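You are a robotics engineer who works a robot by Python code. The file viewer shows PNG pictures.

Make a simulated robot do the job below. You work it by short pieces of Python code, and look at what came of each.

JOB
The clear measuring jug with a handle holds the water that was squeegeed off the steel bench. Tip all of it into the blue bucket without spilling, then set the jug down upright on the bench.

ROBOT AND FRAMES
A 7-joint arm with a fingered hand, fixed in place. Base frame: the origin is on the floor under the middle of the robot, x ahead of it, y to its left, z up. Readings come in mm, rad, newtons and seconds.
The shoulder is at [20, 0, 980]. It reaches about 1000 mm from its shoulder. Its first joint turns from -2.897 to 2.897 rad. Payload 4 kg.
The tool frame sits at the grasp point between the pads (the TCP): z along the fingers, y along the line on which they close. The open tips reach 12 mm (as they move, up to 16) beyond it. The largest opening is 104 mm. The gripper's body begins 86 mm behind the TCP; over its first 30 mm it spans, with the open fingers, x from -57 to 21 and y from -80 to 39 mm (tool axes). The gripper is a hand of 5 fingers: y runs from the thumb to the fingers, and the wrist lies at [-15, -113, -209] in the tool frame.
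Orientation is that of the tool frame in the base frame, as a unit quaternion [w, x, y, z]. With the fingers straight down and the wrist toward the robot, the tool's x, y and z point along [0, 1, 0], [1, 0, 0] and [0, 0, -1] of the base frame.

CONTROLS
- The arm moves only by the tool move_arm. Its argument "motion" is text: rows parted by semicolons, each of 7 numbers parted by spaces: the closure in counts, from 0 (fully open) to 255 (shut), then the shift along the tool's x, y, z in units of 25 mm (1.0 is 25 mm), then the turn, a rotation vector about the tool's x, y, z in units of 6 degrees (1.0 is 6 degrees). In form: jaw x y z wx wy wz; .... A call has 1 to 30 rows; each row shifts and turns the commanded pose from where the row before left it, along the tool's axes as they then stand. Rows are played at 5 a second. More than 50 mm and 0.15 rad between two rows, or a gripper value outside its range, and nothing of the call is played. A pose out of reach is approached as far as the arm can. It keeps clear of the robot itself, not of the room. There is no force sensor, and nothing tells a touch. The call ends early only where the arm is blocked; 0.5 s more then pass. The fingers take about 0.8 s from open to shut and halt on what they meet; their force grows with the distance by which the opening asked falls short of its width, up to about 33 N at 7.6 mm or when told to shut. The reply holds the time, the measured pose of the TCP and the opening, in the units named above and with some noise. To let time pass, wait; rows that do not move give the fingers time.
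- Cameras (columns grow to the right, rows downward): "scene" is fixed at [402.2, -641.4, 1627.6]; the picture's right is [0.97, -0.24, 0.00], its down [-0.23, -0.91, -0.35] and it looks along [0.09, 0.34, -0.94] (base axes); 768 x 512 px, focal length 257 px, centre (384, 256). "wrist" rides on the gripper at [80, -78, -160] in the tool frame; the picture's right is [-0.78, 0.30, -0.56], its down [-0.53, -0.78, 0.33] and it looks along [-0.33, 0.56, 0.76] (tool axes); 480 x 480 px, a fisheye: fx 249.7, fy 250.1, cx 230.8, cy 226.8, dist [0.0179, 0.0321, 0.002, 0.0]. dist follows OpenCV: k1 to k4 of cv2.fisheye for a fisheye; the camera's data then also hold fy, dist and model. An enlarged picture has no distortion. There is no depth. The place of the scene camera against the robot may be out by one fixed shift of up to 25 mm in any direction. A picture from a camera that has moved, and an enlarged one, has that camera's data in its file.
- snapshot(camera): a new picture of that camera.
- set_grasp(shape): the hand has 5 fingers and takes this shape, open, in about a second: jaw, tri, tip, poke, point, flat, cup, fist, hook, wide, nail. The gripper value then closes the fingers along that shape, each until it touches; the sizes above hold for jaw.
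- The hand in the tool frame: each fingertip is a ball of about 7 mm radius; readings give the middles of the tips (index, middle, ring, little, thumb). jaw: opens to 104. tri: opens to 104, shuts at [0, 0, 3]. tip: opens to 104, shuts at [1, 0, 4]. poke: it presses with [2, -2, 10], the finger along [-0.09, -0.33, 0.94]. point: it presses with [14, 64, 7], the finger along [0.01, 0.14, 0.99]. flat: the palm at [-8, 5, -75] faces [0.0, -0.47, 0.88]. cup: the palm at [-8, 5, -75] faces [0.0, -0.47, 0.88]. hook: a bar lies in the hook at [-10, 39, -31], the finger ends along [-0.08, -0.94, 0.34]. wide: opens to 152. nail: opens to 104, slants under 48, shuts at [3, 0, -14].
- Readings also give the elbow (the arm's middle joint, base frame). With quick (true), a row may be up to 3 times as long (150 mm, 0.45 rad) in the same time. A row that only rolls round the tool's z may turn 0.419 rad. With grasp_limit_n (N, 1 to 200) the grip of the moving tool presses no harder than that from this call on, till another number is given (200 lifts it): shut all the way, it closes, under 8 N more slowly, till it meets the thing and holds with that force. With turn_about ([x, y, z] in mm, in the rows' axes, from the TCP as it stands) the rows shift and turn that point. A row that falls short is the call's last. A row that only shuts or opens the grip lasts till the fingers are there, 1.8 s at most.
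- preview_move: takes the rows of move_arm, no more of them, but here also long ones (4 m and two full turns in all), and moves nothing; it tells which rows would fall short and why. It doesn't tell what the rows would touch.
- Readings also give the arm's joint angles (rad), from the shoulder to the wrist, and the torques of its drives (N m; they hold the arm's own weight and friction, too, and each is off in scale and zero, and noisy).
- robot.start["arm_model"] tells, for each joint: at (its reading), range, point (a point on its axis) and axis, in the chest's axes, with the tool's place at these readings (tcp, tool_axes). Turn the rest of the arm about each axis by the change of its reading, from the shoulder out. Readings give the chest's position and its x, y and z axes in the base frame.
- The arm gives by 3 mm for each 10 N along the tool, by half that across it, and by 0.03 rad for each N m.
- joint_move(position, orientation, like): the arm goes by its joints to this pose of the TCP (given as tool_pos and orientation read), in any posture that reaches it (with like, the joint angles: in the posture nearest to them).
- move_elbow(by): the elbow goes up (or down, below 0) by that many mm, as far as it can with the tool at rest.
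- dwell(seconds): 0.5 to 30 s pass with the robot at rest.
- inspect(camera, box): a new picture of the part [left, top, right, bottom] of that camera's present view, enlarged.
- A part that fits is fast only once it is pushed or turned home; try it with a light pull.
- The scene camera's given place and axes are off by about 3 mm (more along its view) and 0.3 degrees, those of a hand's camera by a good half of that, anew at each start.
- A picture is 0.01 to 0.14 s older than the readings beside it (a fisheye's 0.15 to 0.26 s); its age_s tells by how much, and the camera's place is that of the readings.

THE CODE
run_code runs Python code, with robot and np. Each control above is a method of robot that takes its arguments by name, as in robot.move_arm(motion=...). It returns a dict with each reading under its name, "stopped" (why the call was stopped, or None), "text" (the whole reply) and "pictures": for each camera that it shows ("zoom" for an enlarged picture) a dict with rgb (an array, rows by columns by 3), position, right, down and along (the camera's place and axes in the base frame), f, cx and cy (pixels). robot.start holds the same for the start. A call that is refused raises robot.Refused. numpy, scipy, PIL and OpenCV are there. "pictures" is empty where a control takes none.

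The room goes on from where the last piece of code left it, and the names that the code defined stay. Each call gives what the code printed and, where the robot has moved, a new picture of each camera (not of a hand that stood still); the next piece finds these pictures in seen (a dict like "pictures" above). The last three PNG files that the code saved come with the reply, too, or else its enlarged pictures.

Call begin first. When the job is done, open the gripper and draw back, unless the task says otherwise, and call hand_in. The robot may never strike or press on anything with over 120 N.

Request:
begin()

```text
The code runs in /workdir/runs/start0.
time: 0.0
tool_pos: [312.9, -28.7, 1206.1]
orientation: [0.001, 0.707, 0.707, -0.001]
width: 103.5
shape: jaw
fingertips: [[6.5, 58.3, 3.5], [-12.0, 59.3, 3.6], [-27.6, 59.1, -0.6], [-42.2, 56.9, -19.5], [0.0, -58.9, 1.8]]
joint angles: [-0.539, -0.572, -0.358, 1.796, -0.309, 1.244, 0.173]
joint torques: [-0.33, 3.12, 1.46, -9.35, -0.18, -0.91, 0.04]
elbow: [-156.4, -108.3, 1299.0]
chest position: [-1.1, 0.2, 979.3]
chest axes: [[1.0, 0.0, 0.0], [0.0, 1.0, 0.0], [0.0, 0.0, 1.0]]
at 0 s; pictures: scene, wrist
```

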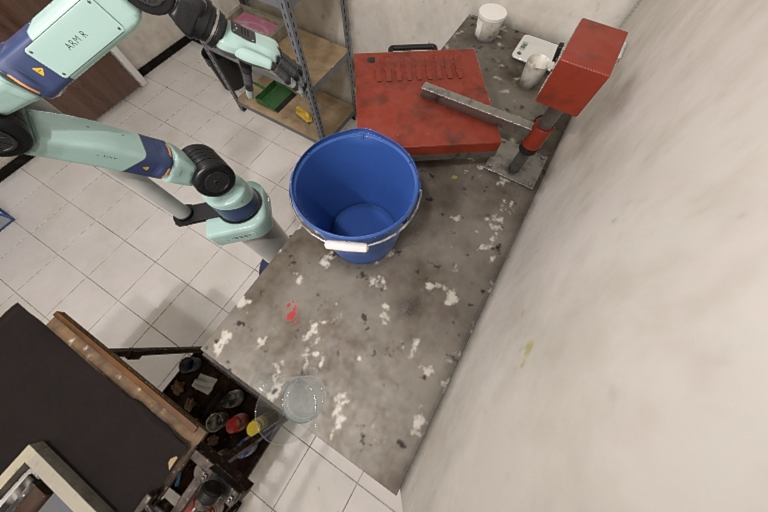

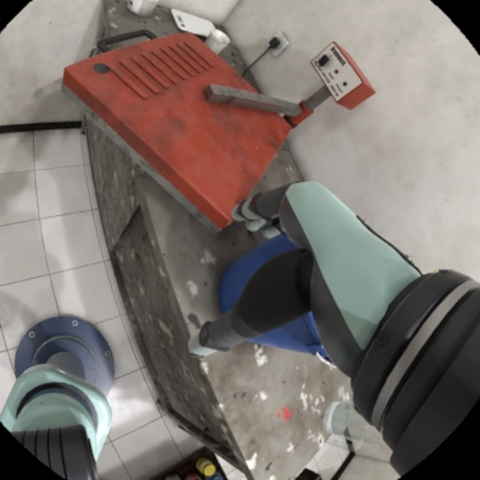

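```python
import json
s=robot.start
for k,v in s.items():
    if k!='pictures': print(k, v)
for c,p in s['pictures'].items():
    print(c,{k:v for k,v in p.items() if k!='rgb'})
r=robot.inspect(camera='scene',box=[230,350,360,470])
z1=r['pictures']['zoom']
print({k:v for k,v in z1.items() if k!='rgb'}, z1['rgb'].shape)
r=robot.inspect(camera='scene',box=[270,110,440,280])
z2=r['pictures']['zoom']
r=robot.inspect(camera='wrist',box=[300,380,400,480])
z3=r['pictures']['zoom']
print({k:v for k,v in z3.items() if k!='rgb'}, z3['rgb'].shape)
```

```text
stopped None
text time: 0.0
tool_pos: [312.9, -28.7, 1206.1]
orientation: [0.001, 0.707, 0.707, -0.001]
width: 103.5
shape: jaw
fingertips: [[6.5, 58.3, 3.5], [-12.0, 59.3, 3.6], [-27.6, 59.1, -0.6], [-42.2, 56.9, -19.5], [0.0, -58.9, 1.8]]
joint angles: [-0.539, -0.572, -0.358, 1.796, -0.309, 1.244, 0.173]
joint torques: [-0.33, 3.12, 1.46, -9.35, -0.18, -0.91, 0.04]
elbow: [-156.4, -108.3, 1299.0]
chest position: [-1.1, 0.2, 979.3]
chest axes: [[1.0, 0.0, 0.0], [0.0, 1.0, 0.0], [0.0, 0.0, 1.0]]
time 0.0
tool_pos [312.9, -28.7, 1206.1]
orientation [0.001, 0.707, 0.707, -0.001]
width 103.5
shape jaw
fingertips [[6.5, 58.3, 3.5], [-12.0, 59.3, 3.6], [-27.6, 59.1, -0.6], [-42.2, 56.9, -19.5], [0.0, -58.9, 1.8]]
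joint angles [-0.539, -0.572, -0.358, 1.796, -0.309, 1.244, 0.173]
joint torques [-0.33, 3.12, 1.46, -9.35, -0.18, -0.91, 0.04]
elbow [-156.4, -108.3, 1299.0]
chest position [-1.1, 0.2, 979.3]
chest axes [[1.0, 0.0, 0.0], [0.0, 1.0, 0.0], [0.0, 0.0, 1.0]]
arm_model {'at': [-0.53843, -0.57212, -0.35832, 1.79682, -0.3091, 1.24477, 0.17226], 'range': [[-2.86234, 2.86234], [-1.46608, 2.05949], [-2.56563, 2.56563], [0.03491, 2.6529], [-2.86234, 2.86234], [-2.00713, 2.00713], [-3.00197, 3.00197]], 'point': [[20.0, 0.0, -190.0], [20.0, 0.0, 0.0], [-33.0, -31.7, 95.8], [-156.6, -105.5, 319.5], [-42.5, -85.8, 356.7], [199.9, -43.8, 435.7], [242.0, -43.8, 379.8]], 'axis': [[0.0, 0.0, -1.0], [-0.5128, 0.8585, 0.0], [-0.4648, -0.2777, 0.8407], [-0.2272, 0.9552, 0.1898], [0.9382, 0.1624, 0.3058], [-0.137, 0.9852, -0.1029], [0.6016, 0.0002, -0.7988]], 'slides': [False, False, False, False, False, False, False], 'tcp': [313.3, -28.8, 226.4], 'tool_axes': [[-0.0001, 1.0, 0.0002], [1.0, 0.0001, -0.0002], [-0.0002, 0.0002, -1.0]]}
scene {'position': array([ 402.2, -641.4, 1627.6]), 'right': array([ 0.9697, -0.2442,  0.    ]), 'down': array([-0.2285, -0.9073, -0.3528]), 'along': array([ 0.0862,  0.3421, -0.9357]), 'f': 257.4, 'cx': 384.0, 'cy': 256.0, 'age_s': 0.077}
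wrist {'position': array([ 236.2,   51.9, 1366. ]), 'right': array([ 0.2957, -0.7768,  0.5559]), 'down': array([-0.7769, -0.5342, -0.3332]), 'along': array([ 0.5558, -0.3334, -0.7615]), 'f': 249.7, 'cx': 230.8, 'cy': 226.8, 'fy': 250.1, 'dist': array([0.0179, 0.0321, 0.002 , 0.    ]), 'model': 'fisheye', 'age_s': 0.221}
{'position': array([ 402.2, -641.4, 1627.6]), 'right': array([ 0.9697, -0.2442,  0.    ]), 'down': array([-0.2285, -0.9073, -0.3528]), 'along': array([ 0.0862,  0.3421, -0.9357]), 'f': 1098.1, 'cx': 763.7, 'cy': -401.1, 'age_s': 0.077} (512, 768, 3)
{'position': array([ 236.2,   51.9, 1366. ]), 'right': array([ 0.2957, -0.7768,  0.5559]), 'down': array([-0.7769, -0.5342, -0.3332]), 'along': array([ 0.5558, -0.3334, -0.7615]), 'f': 263.3, 'cx': -84.9, 'cy': -84.9, 'age_s': 0.221} (480, 480, 3)
at 0 s; pictures: 002_zoom.png, 003_zoom.png, 004_zoom.png
```

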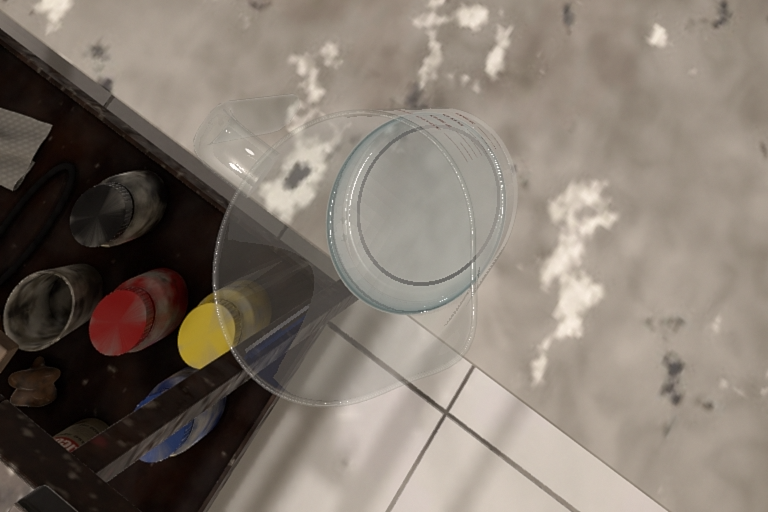

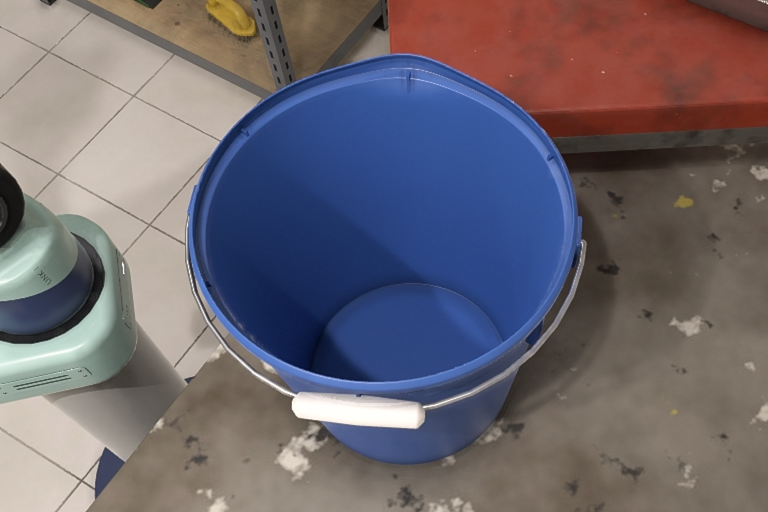

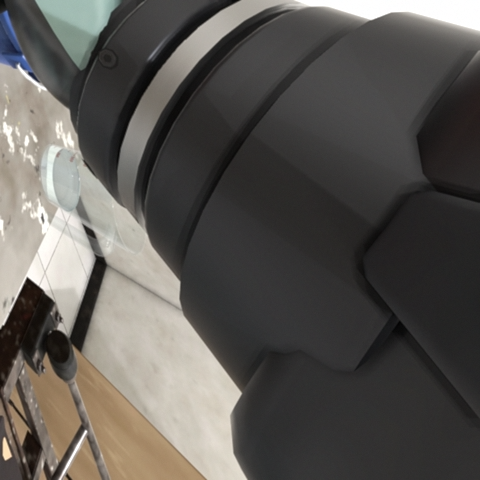

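```python
import cv2
from PIL import Image, ImageDraw
from scipy.spatial.transform import Rotation as Rot
np.set_printoptions(precision=3,suppress=True,linewidth=150)
def ray(p,u,v):
    if p.get('model')=='fisheye':
        K=np.array([[p['f'],0,p['cx']],[0,p['fy'],p['cy']],[0,0,1]])
        xd=(u-p['cx'])/p['f']; yd=(v-p['cy'])/p['fy']; td=np.hypot(xd,yd)
        k=p['dist']; t=td
        for i in range(30):
            f=t*(1+k[0]*t**2+k[1]*t**4+k[2]*t**6+k[3]*t**8)-td
            df=1+3*k[0]*t**2+5*k[1]*t**4+7*k[2]*t**6+9*k[3]*t**8
            t-=f/df
        s=np.sin(t)/max(td,1e-9)
        d=xd*s*p['right']+yd*s*p['down']+np.cos(t)*p['along']
    else:
        d=(u-p['cx'])/p['f']*p['right']+(v-p['cy'])/p['f']*p['down']+p['along']
    return np.array(p['position'],float),d/np.linalg.norm(d)
def proj(p,X):
    X=np.atleast_2d(np.array(X,float))-p['position']
    x=X@p['right'];y=X@p['down'];z=X@p['along']
    if p.get('model')=='fisheye':
        r=np.hypot(x,y);t=np.arctan2(r,z);k=p['dist']
        td=t*(1+k[0]*t**2+k[1]*t**4+k[2]*t**6+k[3]*t**8)
        return np.c_[p['cx']+p['f']*td*x/r,p['cy']+p['fy']*td*y/r]
    return np.c_[p['cx']+p['f']*x/z,p['cy']+p['f']*y/z]
def tri(*obs):
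    A=np.zeros((3,3));b=np.zeros(3);rs=[ray(*o) for o in obs]
    for o,d in rs:
        M=np.eye(3)-np.outer(d,d);A+=M;b+=M@o
    X=np.linalg.solve(A,b)
    return X,[round(float(np.linalg.norm(np.cross(X-o,d))),1) for o,d in rs]
def onz(p,u,v,z):
    o,d=ray(p,u,v);return o+d*(z-o[2])/d[2]
S0=s['pictures']['scene'];W0=s['pictures']['wrist']
print(tri((S0,292,311),(W0,286,413)))
print(tri((S0,202,348),(W0,251,497)))
print(tri((S0,372,60),(W0,101,68)))
print(tri((S0,305,395),(W0,336,417)))
print(tri((S0,327,260),(W0,260,357)))
Image.fromarray(W0['rgb']).resize((1200,1200),Image.BICUBIC).save('w.png')
Image.fromarray(S0['rgb']).resize((1536,1024),Image.BICUBIC).save('s.png')
```

```text
(array([ 190.644, -472.073,  904.624]), [9.3, 9.3])
(array([ -71.15 , -502.869,  851.497]), [20.7, 20.7])
(array([ 590.803,  267.789, 1051.198]), [4.1, 4.1])
(array([ 200.304, -685.934,  917.118]), [9.0, 9.0])
(array([ 307.942, -343.122,  897.541]), [8.4, 8.4])
at 0 s; pictures: w.png, s.png
```

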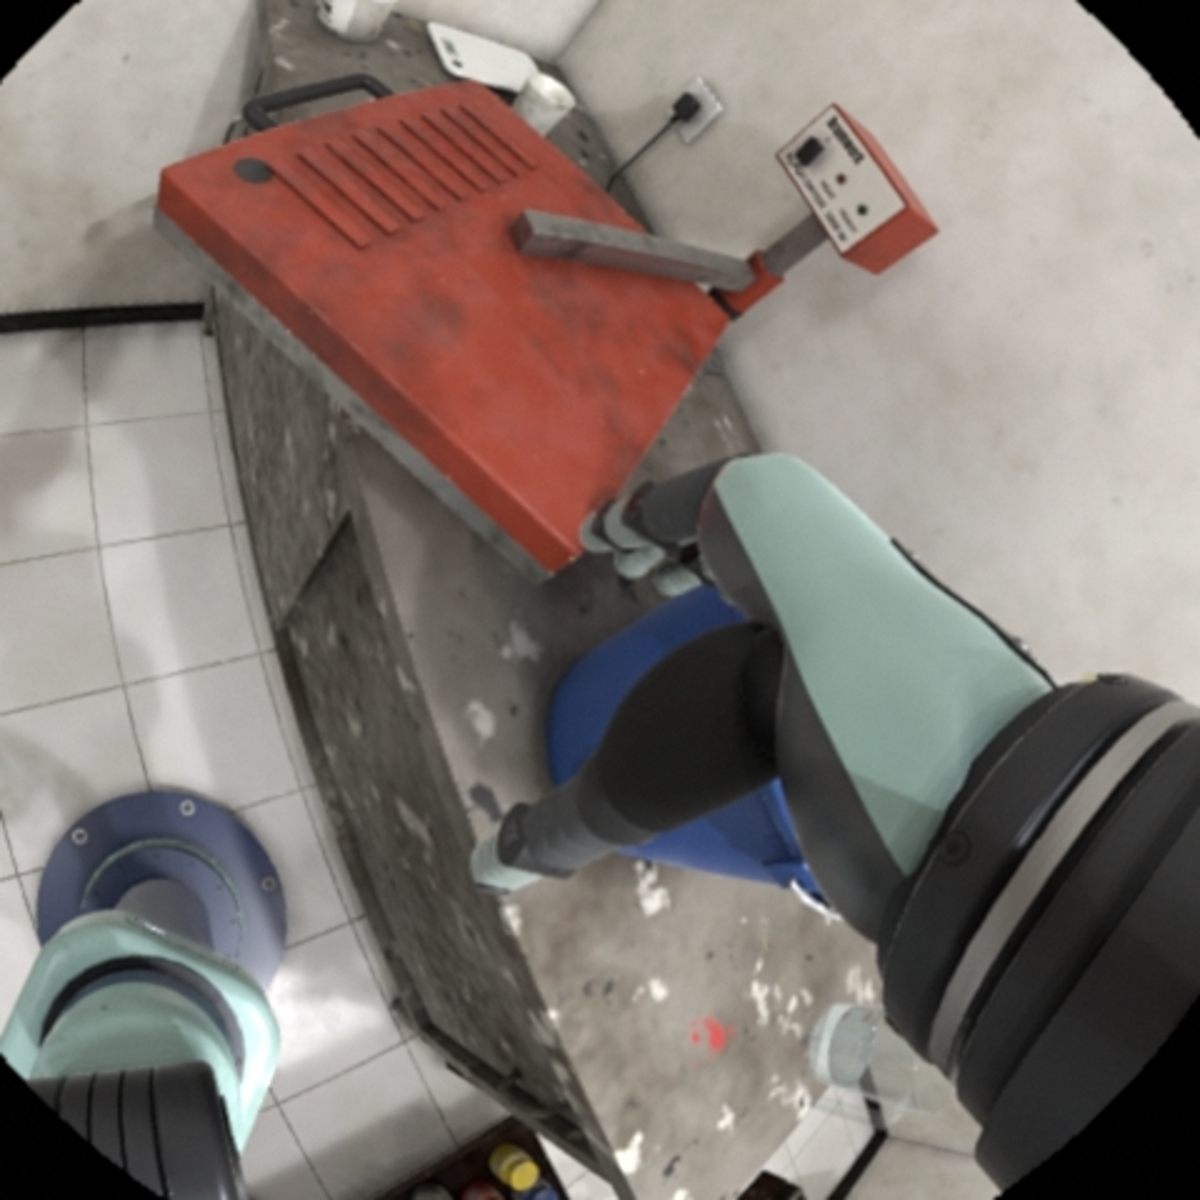

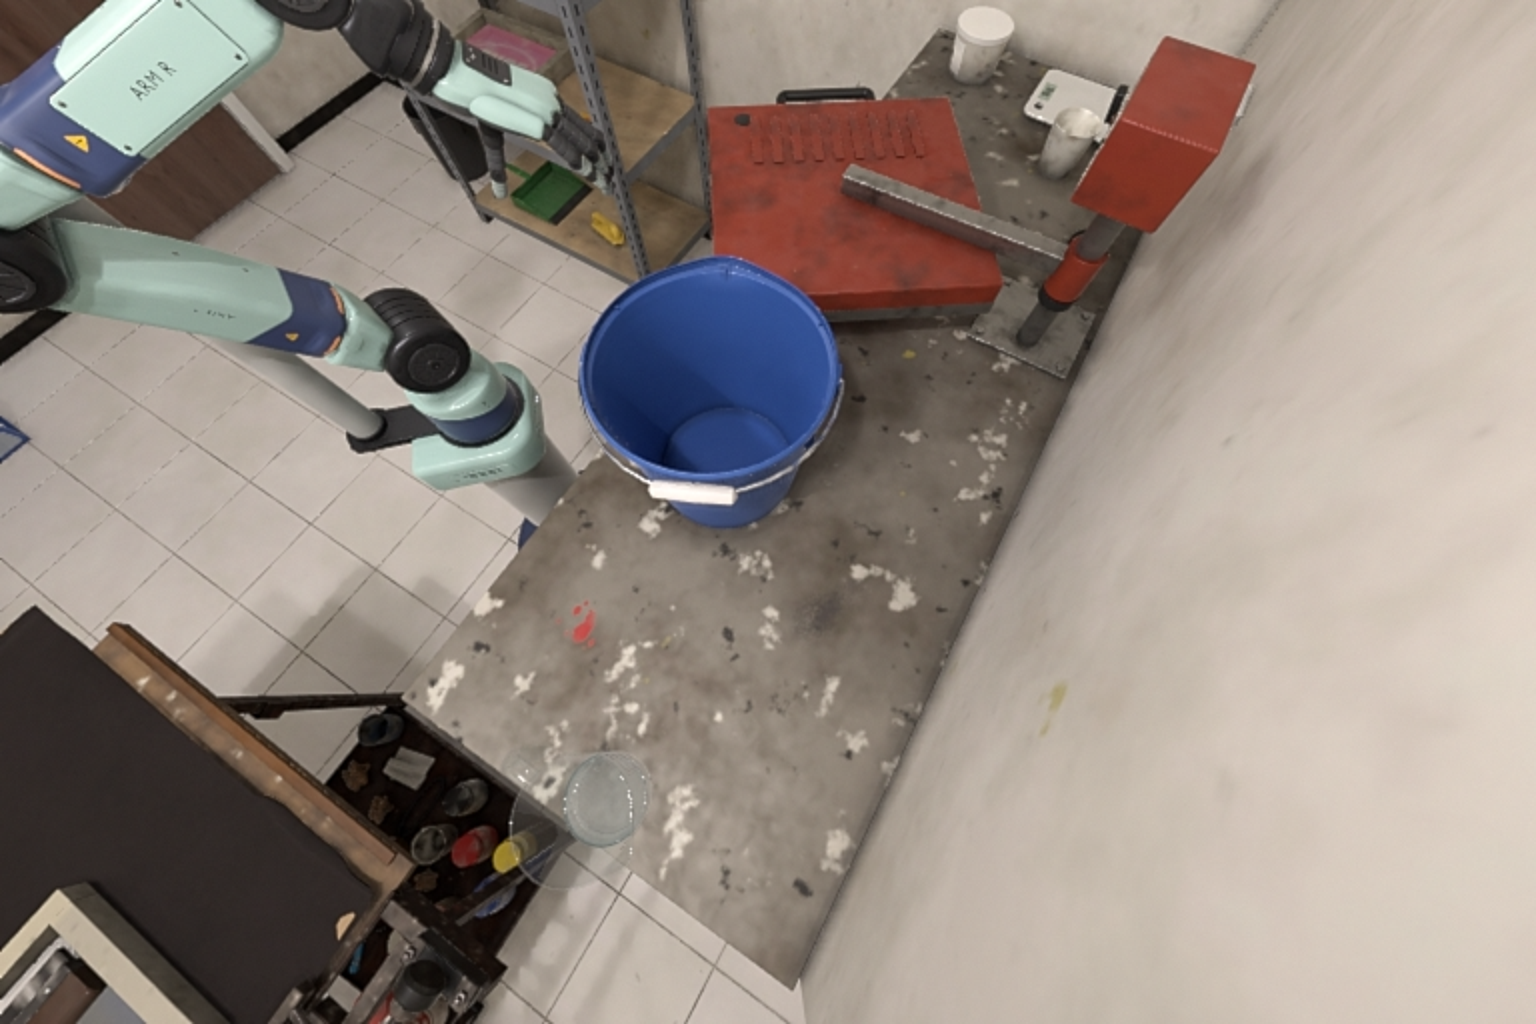

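```python
for n,(u,v) in dict(c1=(202,348),c2=(398,493),front=(300,229),wall=(510,250),wall2=(570,120),bucketbot=(362,262),jug=(305,395)).items():
    print(n,onz(S0,u,v,900))
def Rq(q): return Rot.from_quat([q[1],q[2],q[3],q[0]]).as_matrix()
def qR(R):
    q=Rot.from_matrix(R).as_quat(); return [float(q[3]),float(q[0]),float(q[1]),float(q[2])]
R0=Rq(s['orientation']);P0=np.array(s['tool_pos'])
tips=np.array(s['fingertips'])@R0.T+P0
print(tips, proj(S0,tips))
r=robot.inspect(camera='scene',box=[220,30,330,110]);z=r['pictures']['zoom']
def mark(p,pts,name,sc=1,col=(255,0,0)):
    im=Image.fromarray(p['rgb']).resize((p['rgb'].shape[1]*sc,p['rgb'].shape[0]*sc),Image.BICUBIC);d=ImageDraw.Draw(im)
    for u,v in proj(p,pts):
        u=(u+.5)*sc-.5;v=(v+.5)*sc-.5
        d.ellipse([u-1.5,v-1.5,u+1.5,v+1.5],fill=col)
    im.save(name)
mark(z,tips,'a.png',2); print(proj(z,tips))
mark(W0,tips,'b.png',2)
```

```text
c1 [ -64.537 -510.874  900.   ]
c2 [ 360.959 -933.802  900.   ]
front [ 235.189 -222.856  900.   ]
wall [ 846.384 -450.21   900.   ]
wall2 [1283.567  -15.055  900.   ]
bucketbot [ 400.653 -377.915  900.   ]
jug [ 185.894 -688.502  900.   ]
[[ 371.2    -22.21  1202.582]
 [ 372.2    -40.71  1202.534]
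 [ 372.     -56.298 1206.778]
 [ 369.8    -70.845 1225.719]
 [ 254.     -28.705 1204.3  ]] [[307.113  84.315]
 [308.671  89.646]
 [309.057  92.548]
 [306.681  89.145]
 [256.657  94.202]]
[[589.573 347.725]
 [599.544 381.839]
 [602.009 400.411]
 [586.809 378.63 ]
 [266.683 410.995]]
at 0 s; pictures: a.png, b.png
```

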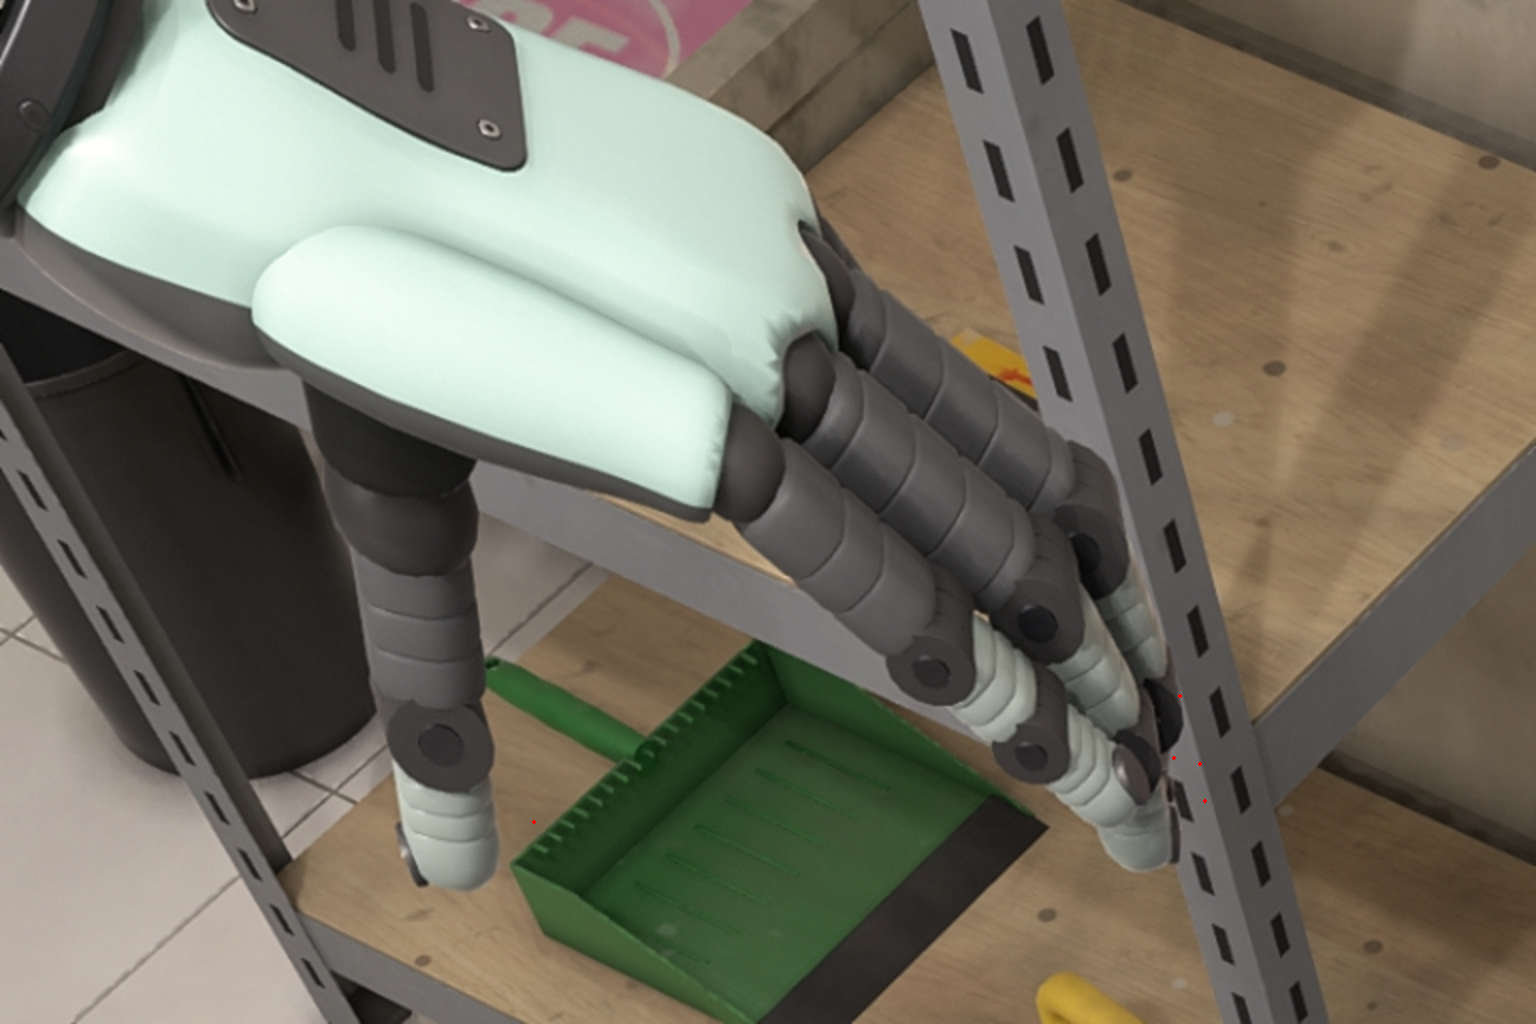

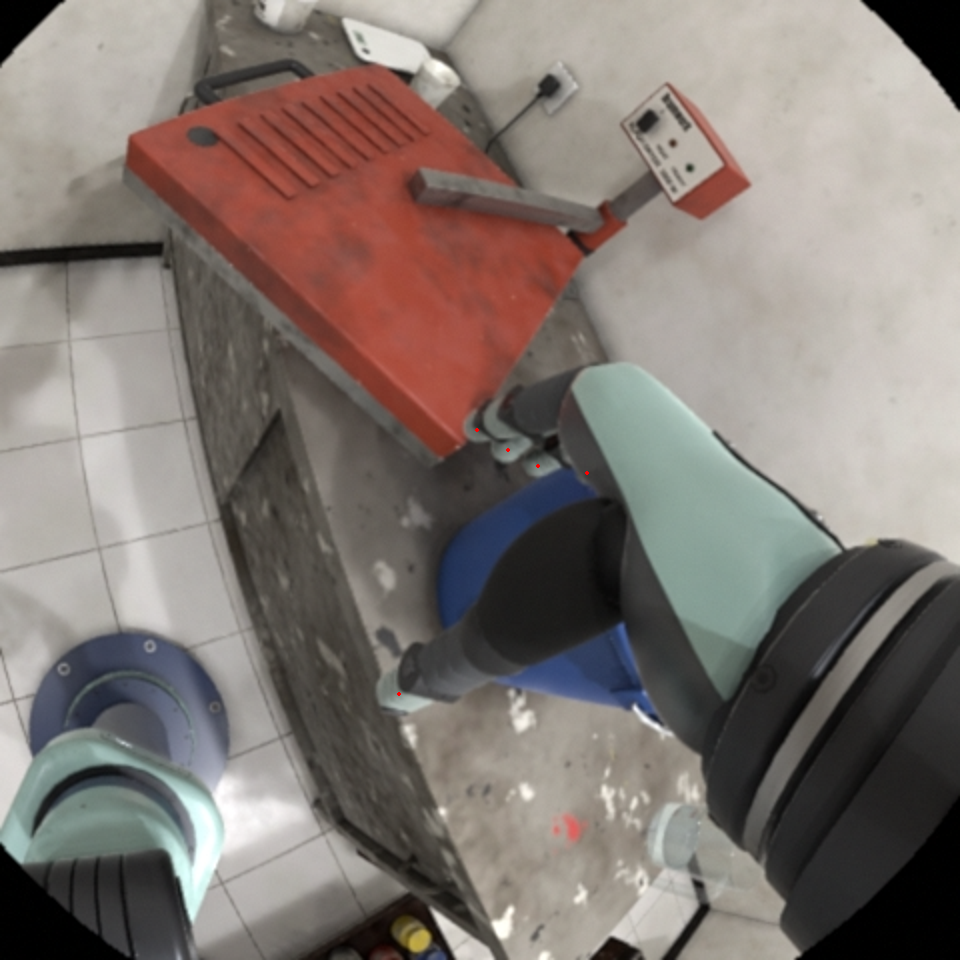

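```python
from scipy.optimize import least_squares
am=s['arm_model'];Q0=np.array(am['at']);AP=np.array(am['point'])+[0,0,980];AX=np.array(am['axis']);AX/=np.linalg.norm(AX,axis=1)[:,None]
RNG=np.array(am['range']);TC=np.array(am['tcp'])+[0,0,980];TR=Rot.from_matrix(np.array(am['tool_axes']).T).as_matrix()
def fk(q,pts=False):
    R=np.eye(3);t=np.zeros(3);J=[]
    for i in range(7):
        J.append(R@AP[i]+t)
        Ri=Rot.from_rotvec(AX[i]*(q[i]-Q0[i])).as_matrix()
        t=R@(AP[i]-Ri@AP[i])+t;R=R@Ri
    return (R@TC+t,R@TR,np.array(J)) if pts else (R@TC+t,R@TR)
def ik(P,R,q0,w=3.):
    q0=np.clip(q0,RNG[:,0]+.03,RNG[:,1]-.03);q=q0
    for ww in (w,w/10,w/100):
        qa=q.copy()
        def f(q):
            p,r=fk(q);return np.r_[p-P,300*Rot.from_matrix(r@R.T).as_rotvec(),ww*(q-qa)]
        o=least_squares(f,q,bounds=(RNG[:,0]+.02,RNG[:,1]-.02));q=o.x
    return q,np.linalg.norm(o.fun[:6])
print(fk(np.zeros(7),True))
# bucket
def fitcirc(p,px,z):
    X=np.array([onz(p,u,v,z) for u,v in px])
    o=least_squares(lambda c:np.hypot(X[:,0]-c[0],X[:,1]-c[1])-c[2],[*X[:,:2].mean(0),50]);return o.x,np.abs(o.fun).max()
bot=[(410,283),(350,299),(316,350),(470,300),(500,340),(405,463),(470,447),(345,447),(514,385)]
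rim=[(193,200),(225,135),(280,88),(540,120),(573,190),(570,270),(520,345),(400,393),(290,378),(215,315)]
print(fitcirc(z2,bot,902))
for zz in (1100,1130,1160,1190): print(zz,fitcirc(z2,rim,zz))
jb=[(357,210),(370,160),(430,125),(490,170),(497,215),(480,255),(430,284),(380,265)]
jr=[(216,270),(235,195),(280,135),(360,111),(430,138),(468,205),(235,350),(280,393),(330,405)]
print(fitcirc(z1,jb,902))
for zz in (1040,1060,1080,1100): print(zz,fitcirc(z1,jr,zz),onz(z1,198,145,zz),onz(z1,462,362,zz))
```

```text
(array([  55.309,   14.996, 1975.41 ]), array([[-0.   , -0.799,  0.602],
       [ 1.   , -0.   ,  0.   ],
       [-0.   ,  0.602,  0.799]]), array([[  20.   ,    0.   ,  790.   ],
       [  20.   ,    0.   ,  980.   ],
       [  19.945,   -0.036, 1093.98 ],
       [  20.008,    0.02 , 1359.997],
       [  19.978,   -0.021, 1481.615],
       [  19.965,    0.031, 1740.   ],
       [  19.972,    0.019, 1809.98 ]]))
(array([ 426.449, -285.807,  104.246]), np.float64(4.423201974079689))
1100 (array([ 429.943, -239.017,  160.567]), np.float64(3.286795432703485))
1130 (array([ 428.366, -261.897,  151.437]), np.float64(3.099904101365013))
1160 (array([ 426.788, -284.777,  142.307]), np.float64(2.9130127734497364))
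1190 (array([ 425.211, -307.657,  133.177]), np.float64(2.7261214490158068))
(array([ 186.04 , -694.1  ,   41.176]), np.float64(2.042208929642925))
1040 (array([ 186.453, -694.202,   59.613]), np.float64(1.7411933338984014)) [ 123.517 -632.574 1040.   ] [ 233.507 -751.526 1040.   ]
1060 (array([ 193.796, -692.405,   57.584]), np.float64(1.6819287561622787)) [ 133.003 -632.874 1060.   ] [ 239.249 -747.778 1060.   ]
1080 (array([ 201.139, -690.607,   55.555]), np.float64(1.6226641772052801)) [ 142.488 -633.175 1080.   ] [ 244.991 -744.029 1080.   ]
1100 (array([ 208.483, -688.81 ,   53.526]), np.float64(1.5633995986748985)) [ 151.974 -633.475 1100.   ] [ 250.733 -740.281 1100.   ]
at 0 s; pictures: none, as the robot has not moved
```

```python
CP=TC.copy();CR=TR.copy();JAW=0;last=s
def rows_for(poses,P,R,jaw):
    out=[]
    for i,(p,r) in enumerate(poses):
        d=np.round(R.T@(p-P)/25,4);w=np.round(Rot.from_matrix(R.T@r).as_rotvec()/np.radians(6),4)
        j=jaw[i] if hasattr(jaw,'__len__') else jaw
        out.append(' '.join([str(int(j))]+['%.4f'%x for x in np.r_[d,w]]))
        P=P+R@d*25;R=R@Rot.from_rotvec(w*np.radians(6)).as_matrix()
    return out,P,R
def interp(P0,R0,P1,R1,step=30,ang=0.1,ease=False,n=None):
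    w=Rot.from_matrix(R0.T@R1).as_rotvec();P1=np.array(P1,float)
    if n is None:
        n=max(np.linalg.norm(P1-P0)/step,np.linalg.norm(w)/ang)
        n=int(max(1,np.ceil(n*(1.57 if ease else 1))))
    ts=np.arange(1,n+1)/n
    if ease: ts=(1-np.cos(np.pi*ts))/2
    return [(P0+(P1-P0)*t,R0@Rot.from_rotvec(w*t).as_matrix()) for t in ts]
def rep(r):
    P=np.array(r['tool_pos']);R=Rq(r['orientation'])
    print('t',r['time'],'P',P,'err',P-CP,'rot',np.degrees(Rot.from_matrix(R@CR.T).as_rotvec()),'w',r['width'],'stopped',r['stopped'])
    print(' q',r['joint angles'],'tq',r['joint torques'],'elbow',r['elbow'])
def play(poses,jaw=None,**kw):
    global CP,CR,JAW,last
    if jaw is not None: JAW=jaw
    for i in range(0,len(poses),30):
        rows,P,R=rows_for(poses[i:i+30],CP,CR,JAW)
        r=robot.move_arm(motion='; '.join(rows),**kw);CP,CR=P,R;last=r
        if r['stopped'] or np.linalg.norm(np.array(r['tool_pos'])-CP)>10:
            print(r['text']);CP=np.array(r['tool_pos']);CR=Rq(r['orientation']);print('RESYNC');break
    rep(r);return r
def go(P,R=None,jaw=None,step=30,ang=.1,ease=False,n=None,**kw):
    return play(interp(CP,CR,P,CR if R is None else R,step,ang,ease,n),jaw,**kw)
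def prev(poses):
    rows,_,_=rows_for(poses,CP,CR,JAW);r=robot.preview_move(motion='; '.join(rows));print(r['text']);return r
def Rz(a): return Rot.from_euler('z',a,degrees=True).as_matrix()
def Rax(ax,a): ax=np.array(ax,float);return Rot.from_rotvec(ax/np.linalg.norm(ax)*np.radians(a)).as_matrix()
Ra=Rz(-40)@TR;Rb=Rz(-80)@TR
prev([(np.array([250,-260,1290.]),Ra),(np.array([90,-500,1250.]),Rb)])
r=go([250,-260,1290],Ra);V1=r['pictures']['wrist'];Sa=r['pictures']['scene']
Image.fromarray(V1['rgb']).resize((960,960),Image.BICUBIC).save('v1.png')
```

```text
every row is in reach
fingertips at the last pose, as now bent (base frame): [[106.0, -556.0, 1247.0], [89.0, -560.0, 1246.0], [73.0, -563.0, 1250.0], [58.0, -564.0, 1269.0], [80.0, -442.0, 1248.0]]
t 2.3 P [ 248.5 -261.6 1290. ] err [-1.499 -1.599  0.001] rot [ 0.081 -0.209  0.049] w 103.5 stopped None
 q [-0.476, -0.55, -0.682, 1.442, -0.604, 1.494, 0.309] tq [0.04, 6.03, 2.99, -8.19, -0.42, -0.93, 0.03] elbow [-159.1, -92.6, 1302.5]
Traceback (most recent call last):
  File "code5", line 40, in <module>
    r=go([250,-260,1290],Ra);V1=r['pictures']['wrist'];Sa=r['pictures']['scene']
                                ~~~~~~~~~~~~~^^^^^^^^^
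KeyError: 'wrist'
at 2 s; pictures: scene, wrist
```

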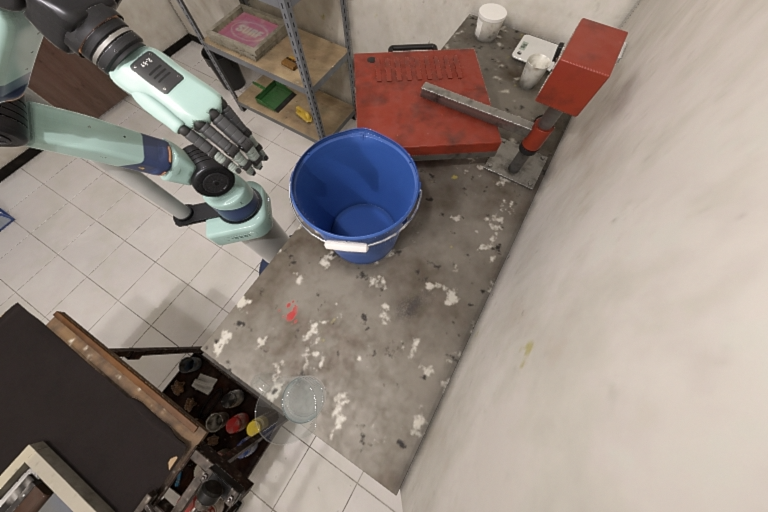

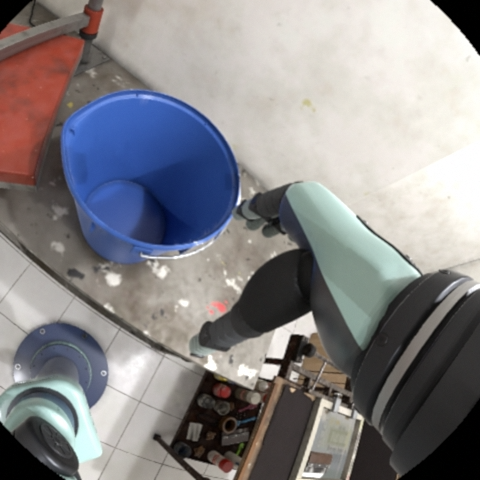

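```python
def snap(c='wrist',name=None,sc=2):
    p=robot.snapshot(camera=c)['pictures'][c]
    if name: Image.fromarray(p['rgb']).resize((p['rgb'].shape[1]*sc,p['rgb'].shape[0]*sc),Image.BICUBIC).save(name)
    return p
V1=snap('wrist','v1.png');Sa=snap('scene')
r=go([70,-520,1200],Rb);robot.dwell(seconds=.5)
V2=snap('wrist','v2.png')
print(proj(V2,[[190,-690,900],[190,-690,1040]]))
```

```text
t 5.1 P [  68.2 -519.7 1202.3] err [-1.799  0.3    2.3  ] rot [-0.004 -0.105 -0.022] w 103.5 stopped None
 q [-0.541, -0.621, -1.328, 1.342, -0.901, 1.304, 0.419] tq [-0.17, 13.01, 5.2, -7.38, -0.52, -0.95, 0.1] elbow [-170.3, -113.6, 1289.7]
[[141.666 198.308]
 [165.125 161.843]]
at 6 s; pictures: scene, wrist, v1.png, v2.png
```

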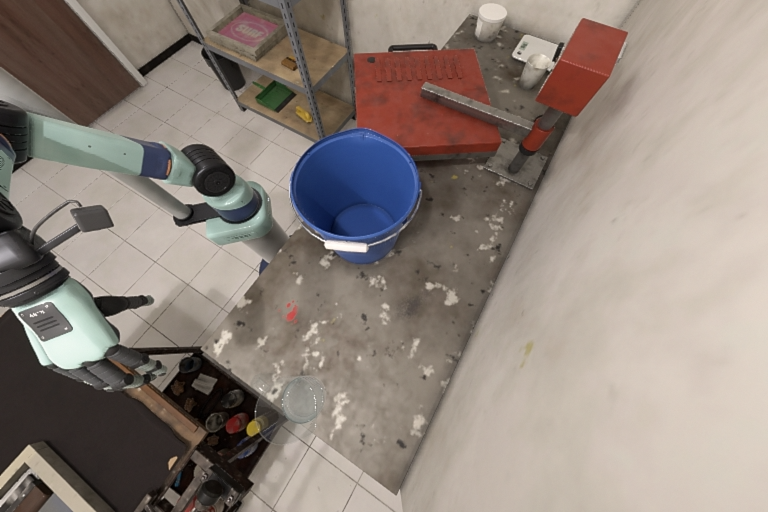

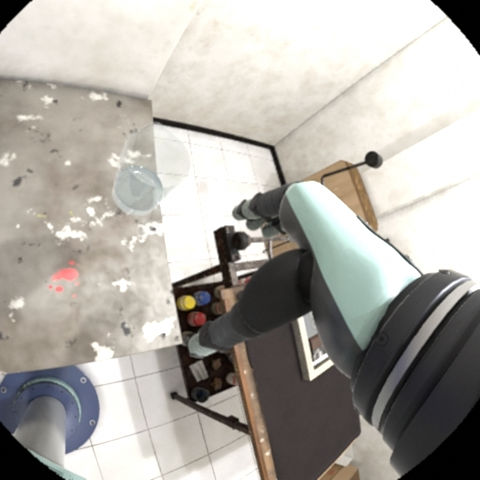

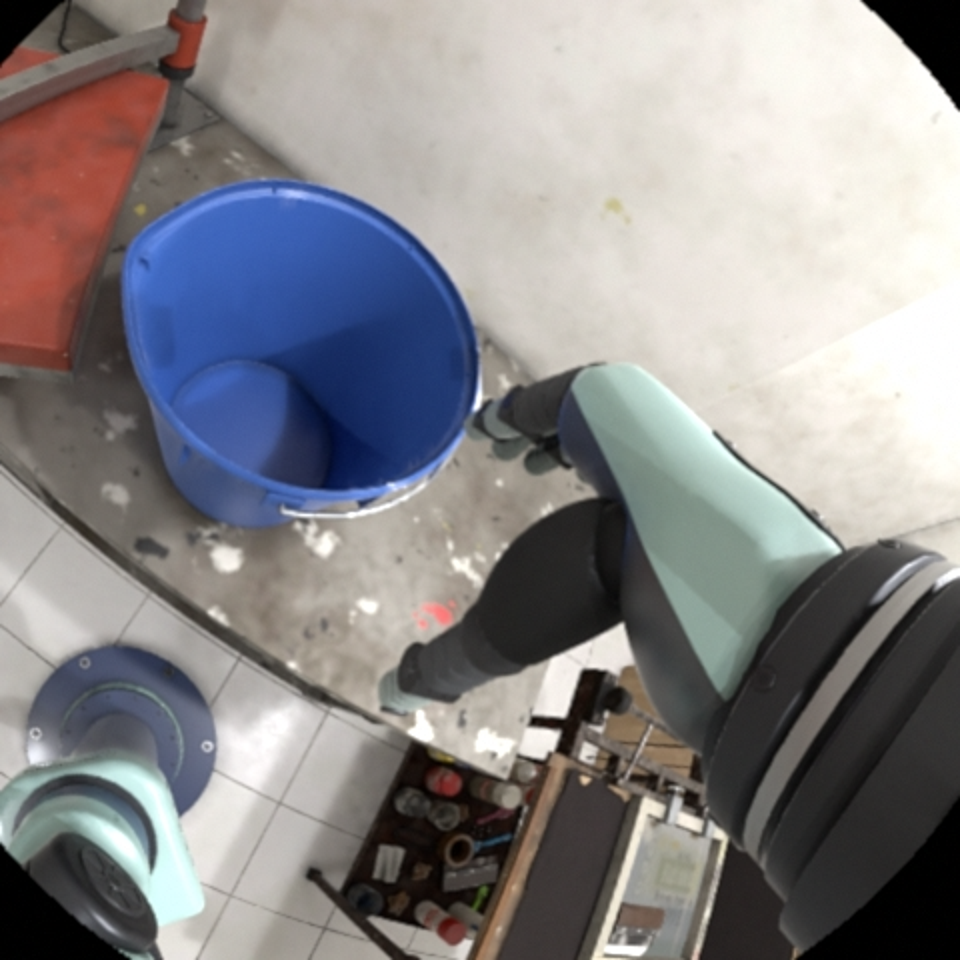

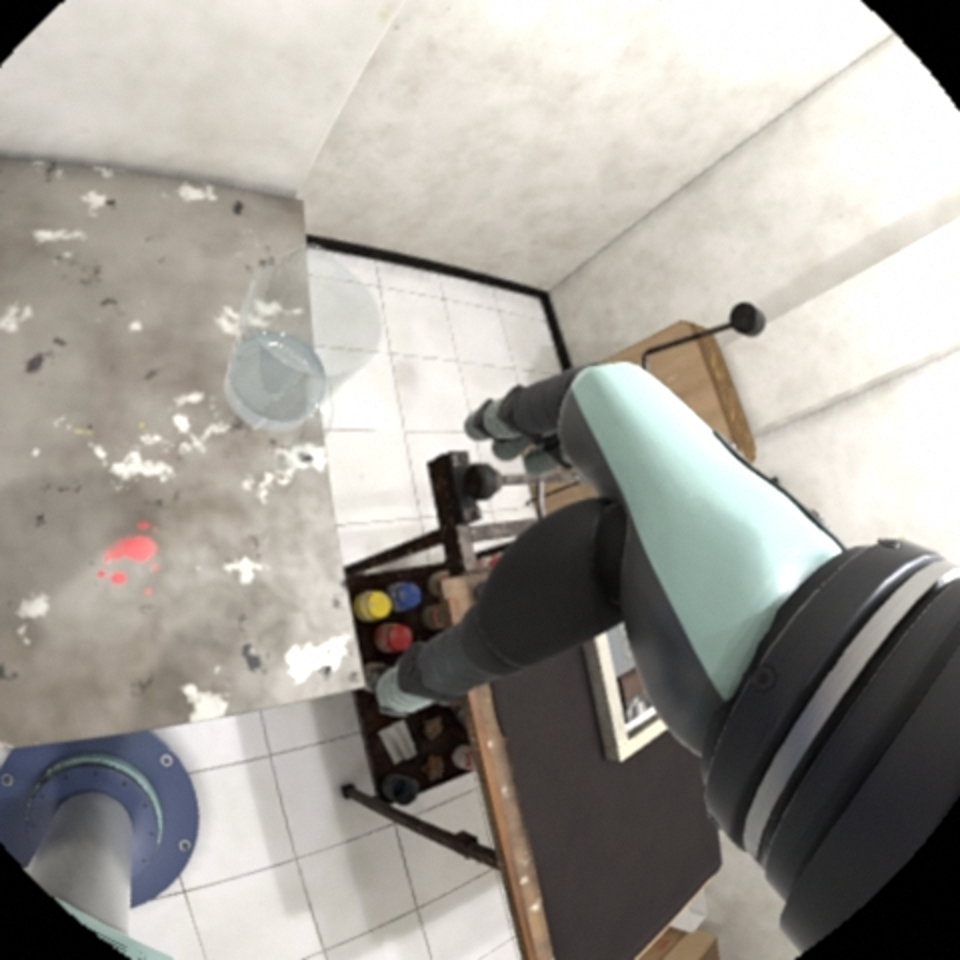

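```python
def zoom(c,box): return robot.inspect(camera=c,box=box)['pictures']['zoom']
Z2=zoom('wrist',[100,115,205,220])
pts={'red':[(W0,709/2.5,1035/2.5),(V1,436/2,612/2),(V2,133/2,549/2),(S0,583/2,625/2)],
'star':[(W0,726/2.5,1118/2.5),(V2,244/2,569/2),(S0,523/2,683/2)],
'blob':[(W0,657/2.5,990/2.5),(V1,367/2,606/2),(V2,34/2,606/2),(S0,598/2,559/2)],
'c1':[(V1,527/2,781/2),(V2,366/2,688/2),(S0,403/2,696/2)],
'c2':[(V2,302/2,200/2),(S0,796/2,988/2)],
'dk':[(V2,238/2,207/2),(S0,802/2,888/2)],
'dk2':[(V2,36/2,362/2),(S0,728/2,635/2)],
'ye':[(V1,141/2,210/2),(S0,908/2,354/2)],
}
for k,o in pts.items():
    if len(o)>2: print(k,tri(*o[:-1]))
ks=list(pts)
def res(x):
    sh=x[:3];zb=x[3];Sx=dict(S0);Sx['position']=S0['position']+sh;out=[]
    for i,k in enumerate(ks):
        X=np.r_[x[4+2*i:6+2*i],zb]
        for p,u,v in pts[k]:
            out+=list(proj(Sx if p is S0 else p,X)[0]-[u-.25,v-.25])
    out+=list((proj(Sx,tips[4])[0]-[256.657-39/6.4,94.2+14/6.4])*2)
    return np.array(out)
x0=np.r_[0,0,0,900,np.concatenate([onz(*pts[k][-1],900)[:2] for k in ks])]
o=least_squares(res,x0);print(o.x,o.fun)
```

```text
red (array([ 194.205, -477.292,  893.181]), [3.0, 4.5, 2.2])
star (array([ 109.128, -528.395,  896.85 ]), [1.0, 1.0])
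blob (array([ 226.438, -384.554,  899.302]), [3.8, 5.2, 1.8])
c1 (array([ -33.028, -493.604,  963.561]), [6.8, 6.8])
[  14.738    3.261   -0.121  903.384  194.619 -473.029  108.773 -526.938  226.682 -383.075  -53.438 -510.806  374.901 -929.37   407.96  -840.518
  385.605 -533.032  783.763 -163.319] [ 3.123  1.288 -0.811 -0.356 -0.483  1.195  0.607  0.085  1.553  1.461  0.175  0.075  0.97  -1.201  1.93   1.612 -1.678 -0.748  0.077  0.388  0.374
 -0.029 -8.596 -2.365  2.885 -1.235 -1.527  1.827  0.808 -0.86  -0.144 -0.512  1.238 -0.07   0.5   -0.85   0.405 -0.243 -0.048 -0.681 -2.102  0.375
  1.056  2.713 -0.658 -0.261]
at 6 s; pictures: 015_zoom.png
```

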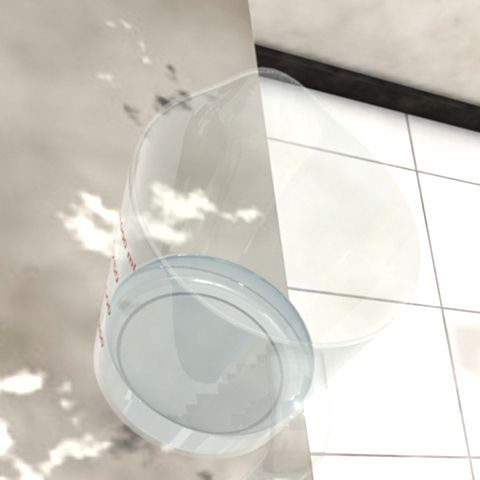

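```python
SH=np.array([14.,3,0])
def fixS(p):
    p=dict(p);p['position']=np.array([402.2,-641.4,1627.6])+SH;return p
def enh(p,name,sc=2,cl=3.):
    lab=cv2.cvtColor(np.ascontiguousarray(p['rgb']),cv2.COLOR_RGB2LAB)
    lab[...,0]=cv2.createCLAHE(cl,(4,4)).apply(lab[...,0])
    im=cv2.cvtColor(lab,cv2.COLOR_LAB2RGB)
    Image.fromarray(im).resize((im.shape[1]*sc,im.shape[0]*sc),Image.BICUBIC).save(name)
ZS=fixS(zoom('scene',[245,365,335,450]));enh(ZS,'zs.png')
JC=np.array([200,-691,902.])
# camera from the +x+y side
Rc=Rz(-130)@TR
Pc=np.array([230,-640,1200.])
cam=Pc+Rc@[80,-78,-160];print(cam, Rc.T@(JC+[0,0,70]-cam))
q,e=ik(Pc,Rc,np.array(last['joint angles']));print(q,e,fk(q,True)[2])
prev([(Pc,Rc)])
```

```text
[ 341.375 -631.664 1360.032] [-70.251 136.398 387.99 ]
[-1.801 -0.86  -1.976  0.413 -1.573  1.846  1.104] 1.126568336884859e-11 [[  20.       0.     790.   ]
 [  20.       0.     980.   ]
 [  39.728  -84.135 1054.321]
 [  85.776 -280.396 1227.89 ]
 [ 151.556 -364.621 1285.942]
 [ 291.403 -543.478 1409.293]
 [ 264.34  -575.739 1353.4  ]]
every row is in reach
fingertips at the last pose, as now bent (base frame): [[198.0, -688.0, 1197.0], [184.0, -678.0, 1196.0], [171.0, -667.0, 1200.0], [161.0, -656.0, 1219.0], [268.0, -595.0, 1198.0]]
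at 6 s; pictures: scene, wrist, zs.png
```

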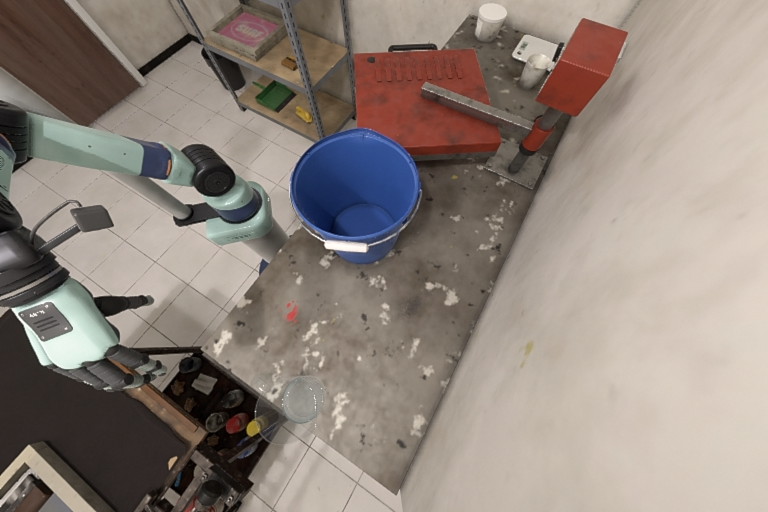

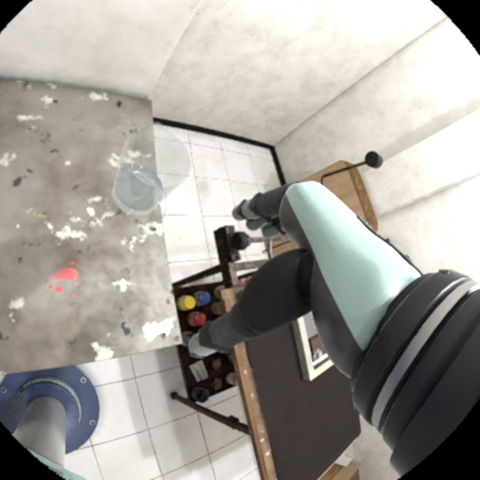

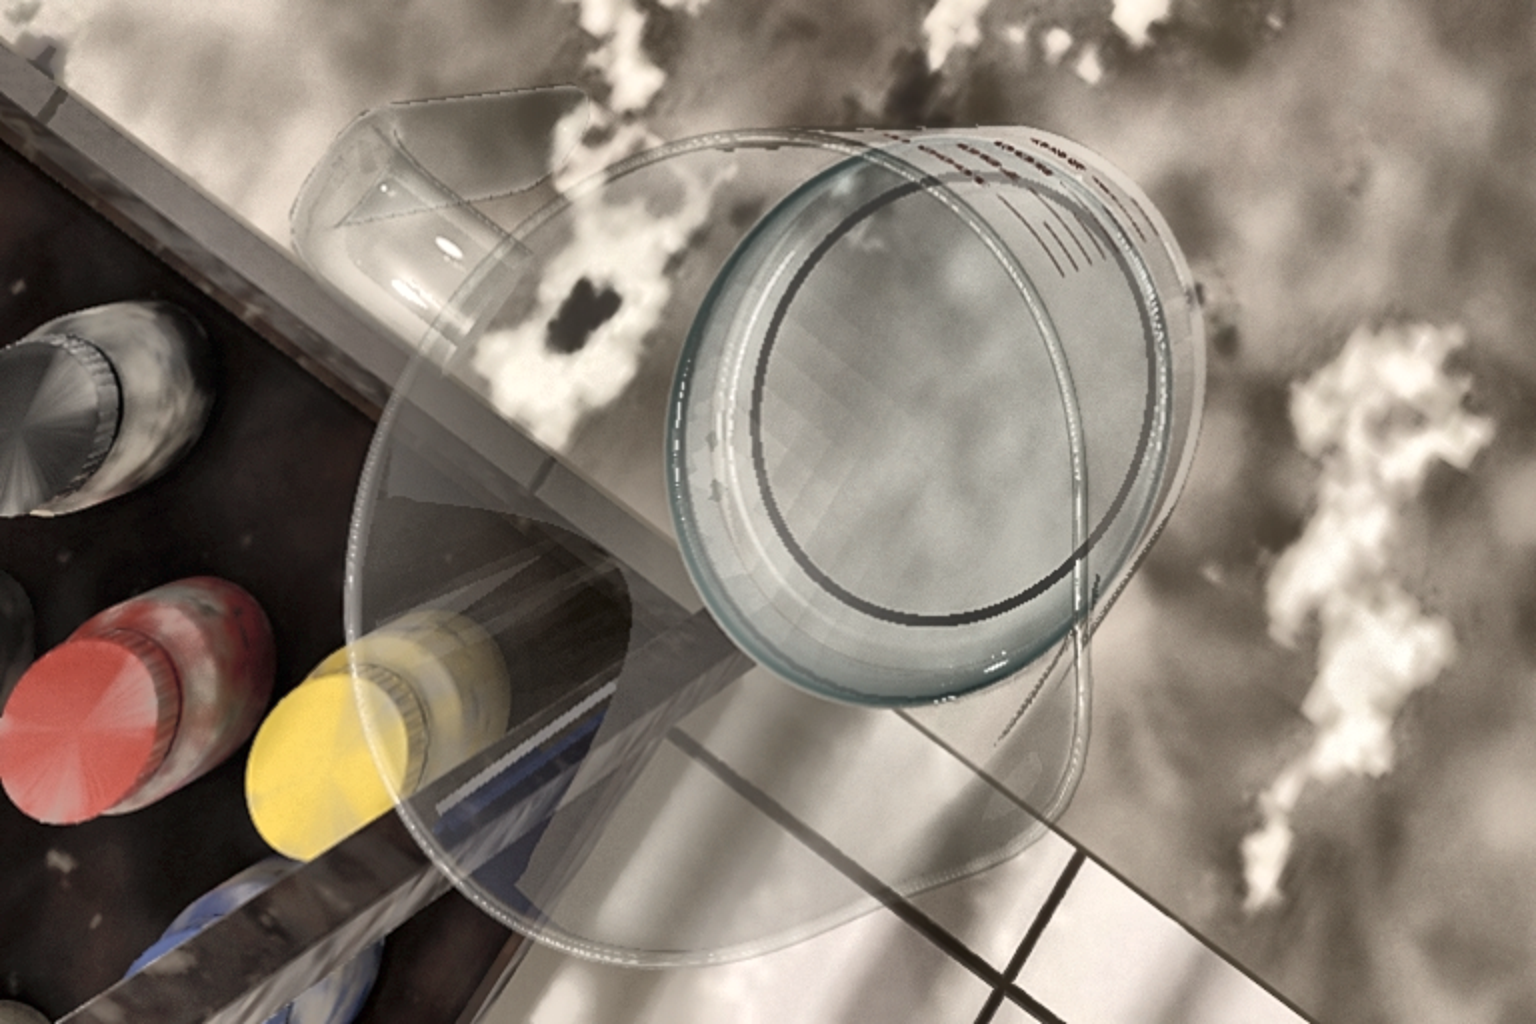

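```python
r=go([170,-530,1110],Rz(-105)@TR,ease=True);robot.dwell(seconds=.5)
V3=snap('wrist')
uv=proj(V3,[[200,-691,902],[200,-691,1042],[135,-622,1042],[135,-622,960]]);print(uv)
c=uv.mean(0);Z3=zoom('wrist',[int(c[0]-75),int(c[1]-75),int(c[0]+75),int(c[1]+75)]);enh(Z3,'z3.png')
```

```text
t 7.5 P [ 170.1 -529.7 1108.7] err [ 0.1    0.299 -1.301] rot [ 0.121  0.113 -0.18 ] w 103.8 stopped None
 q [-0.967, -0.475, -1.747, 1.478, -1.038, 1.26, 1.119] tq [-0.98, 12.56, 3.7, -8.91, -0.84, -0.34, 0.11] elbow [-75.9, -140.8, 1318.8]
[[154.609 197.82 ]
 [190.322 150.896]
 [228.056 215.966]
 [197.301 236.362]]
at 8 s; pictures: scene, wrist, z3.png
```

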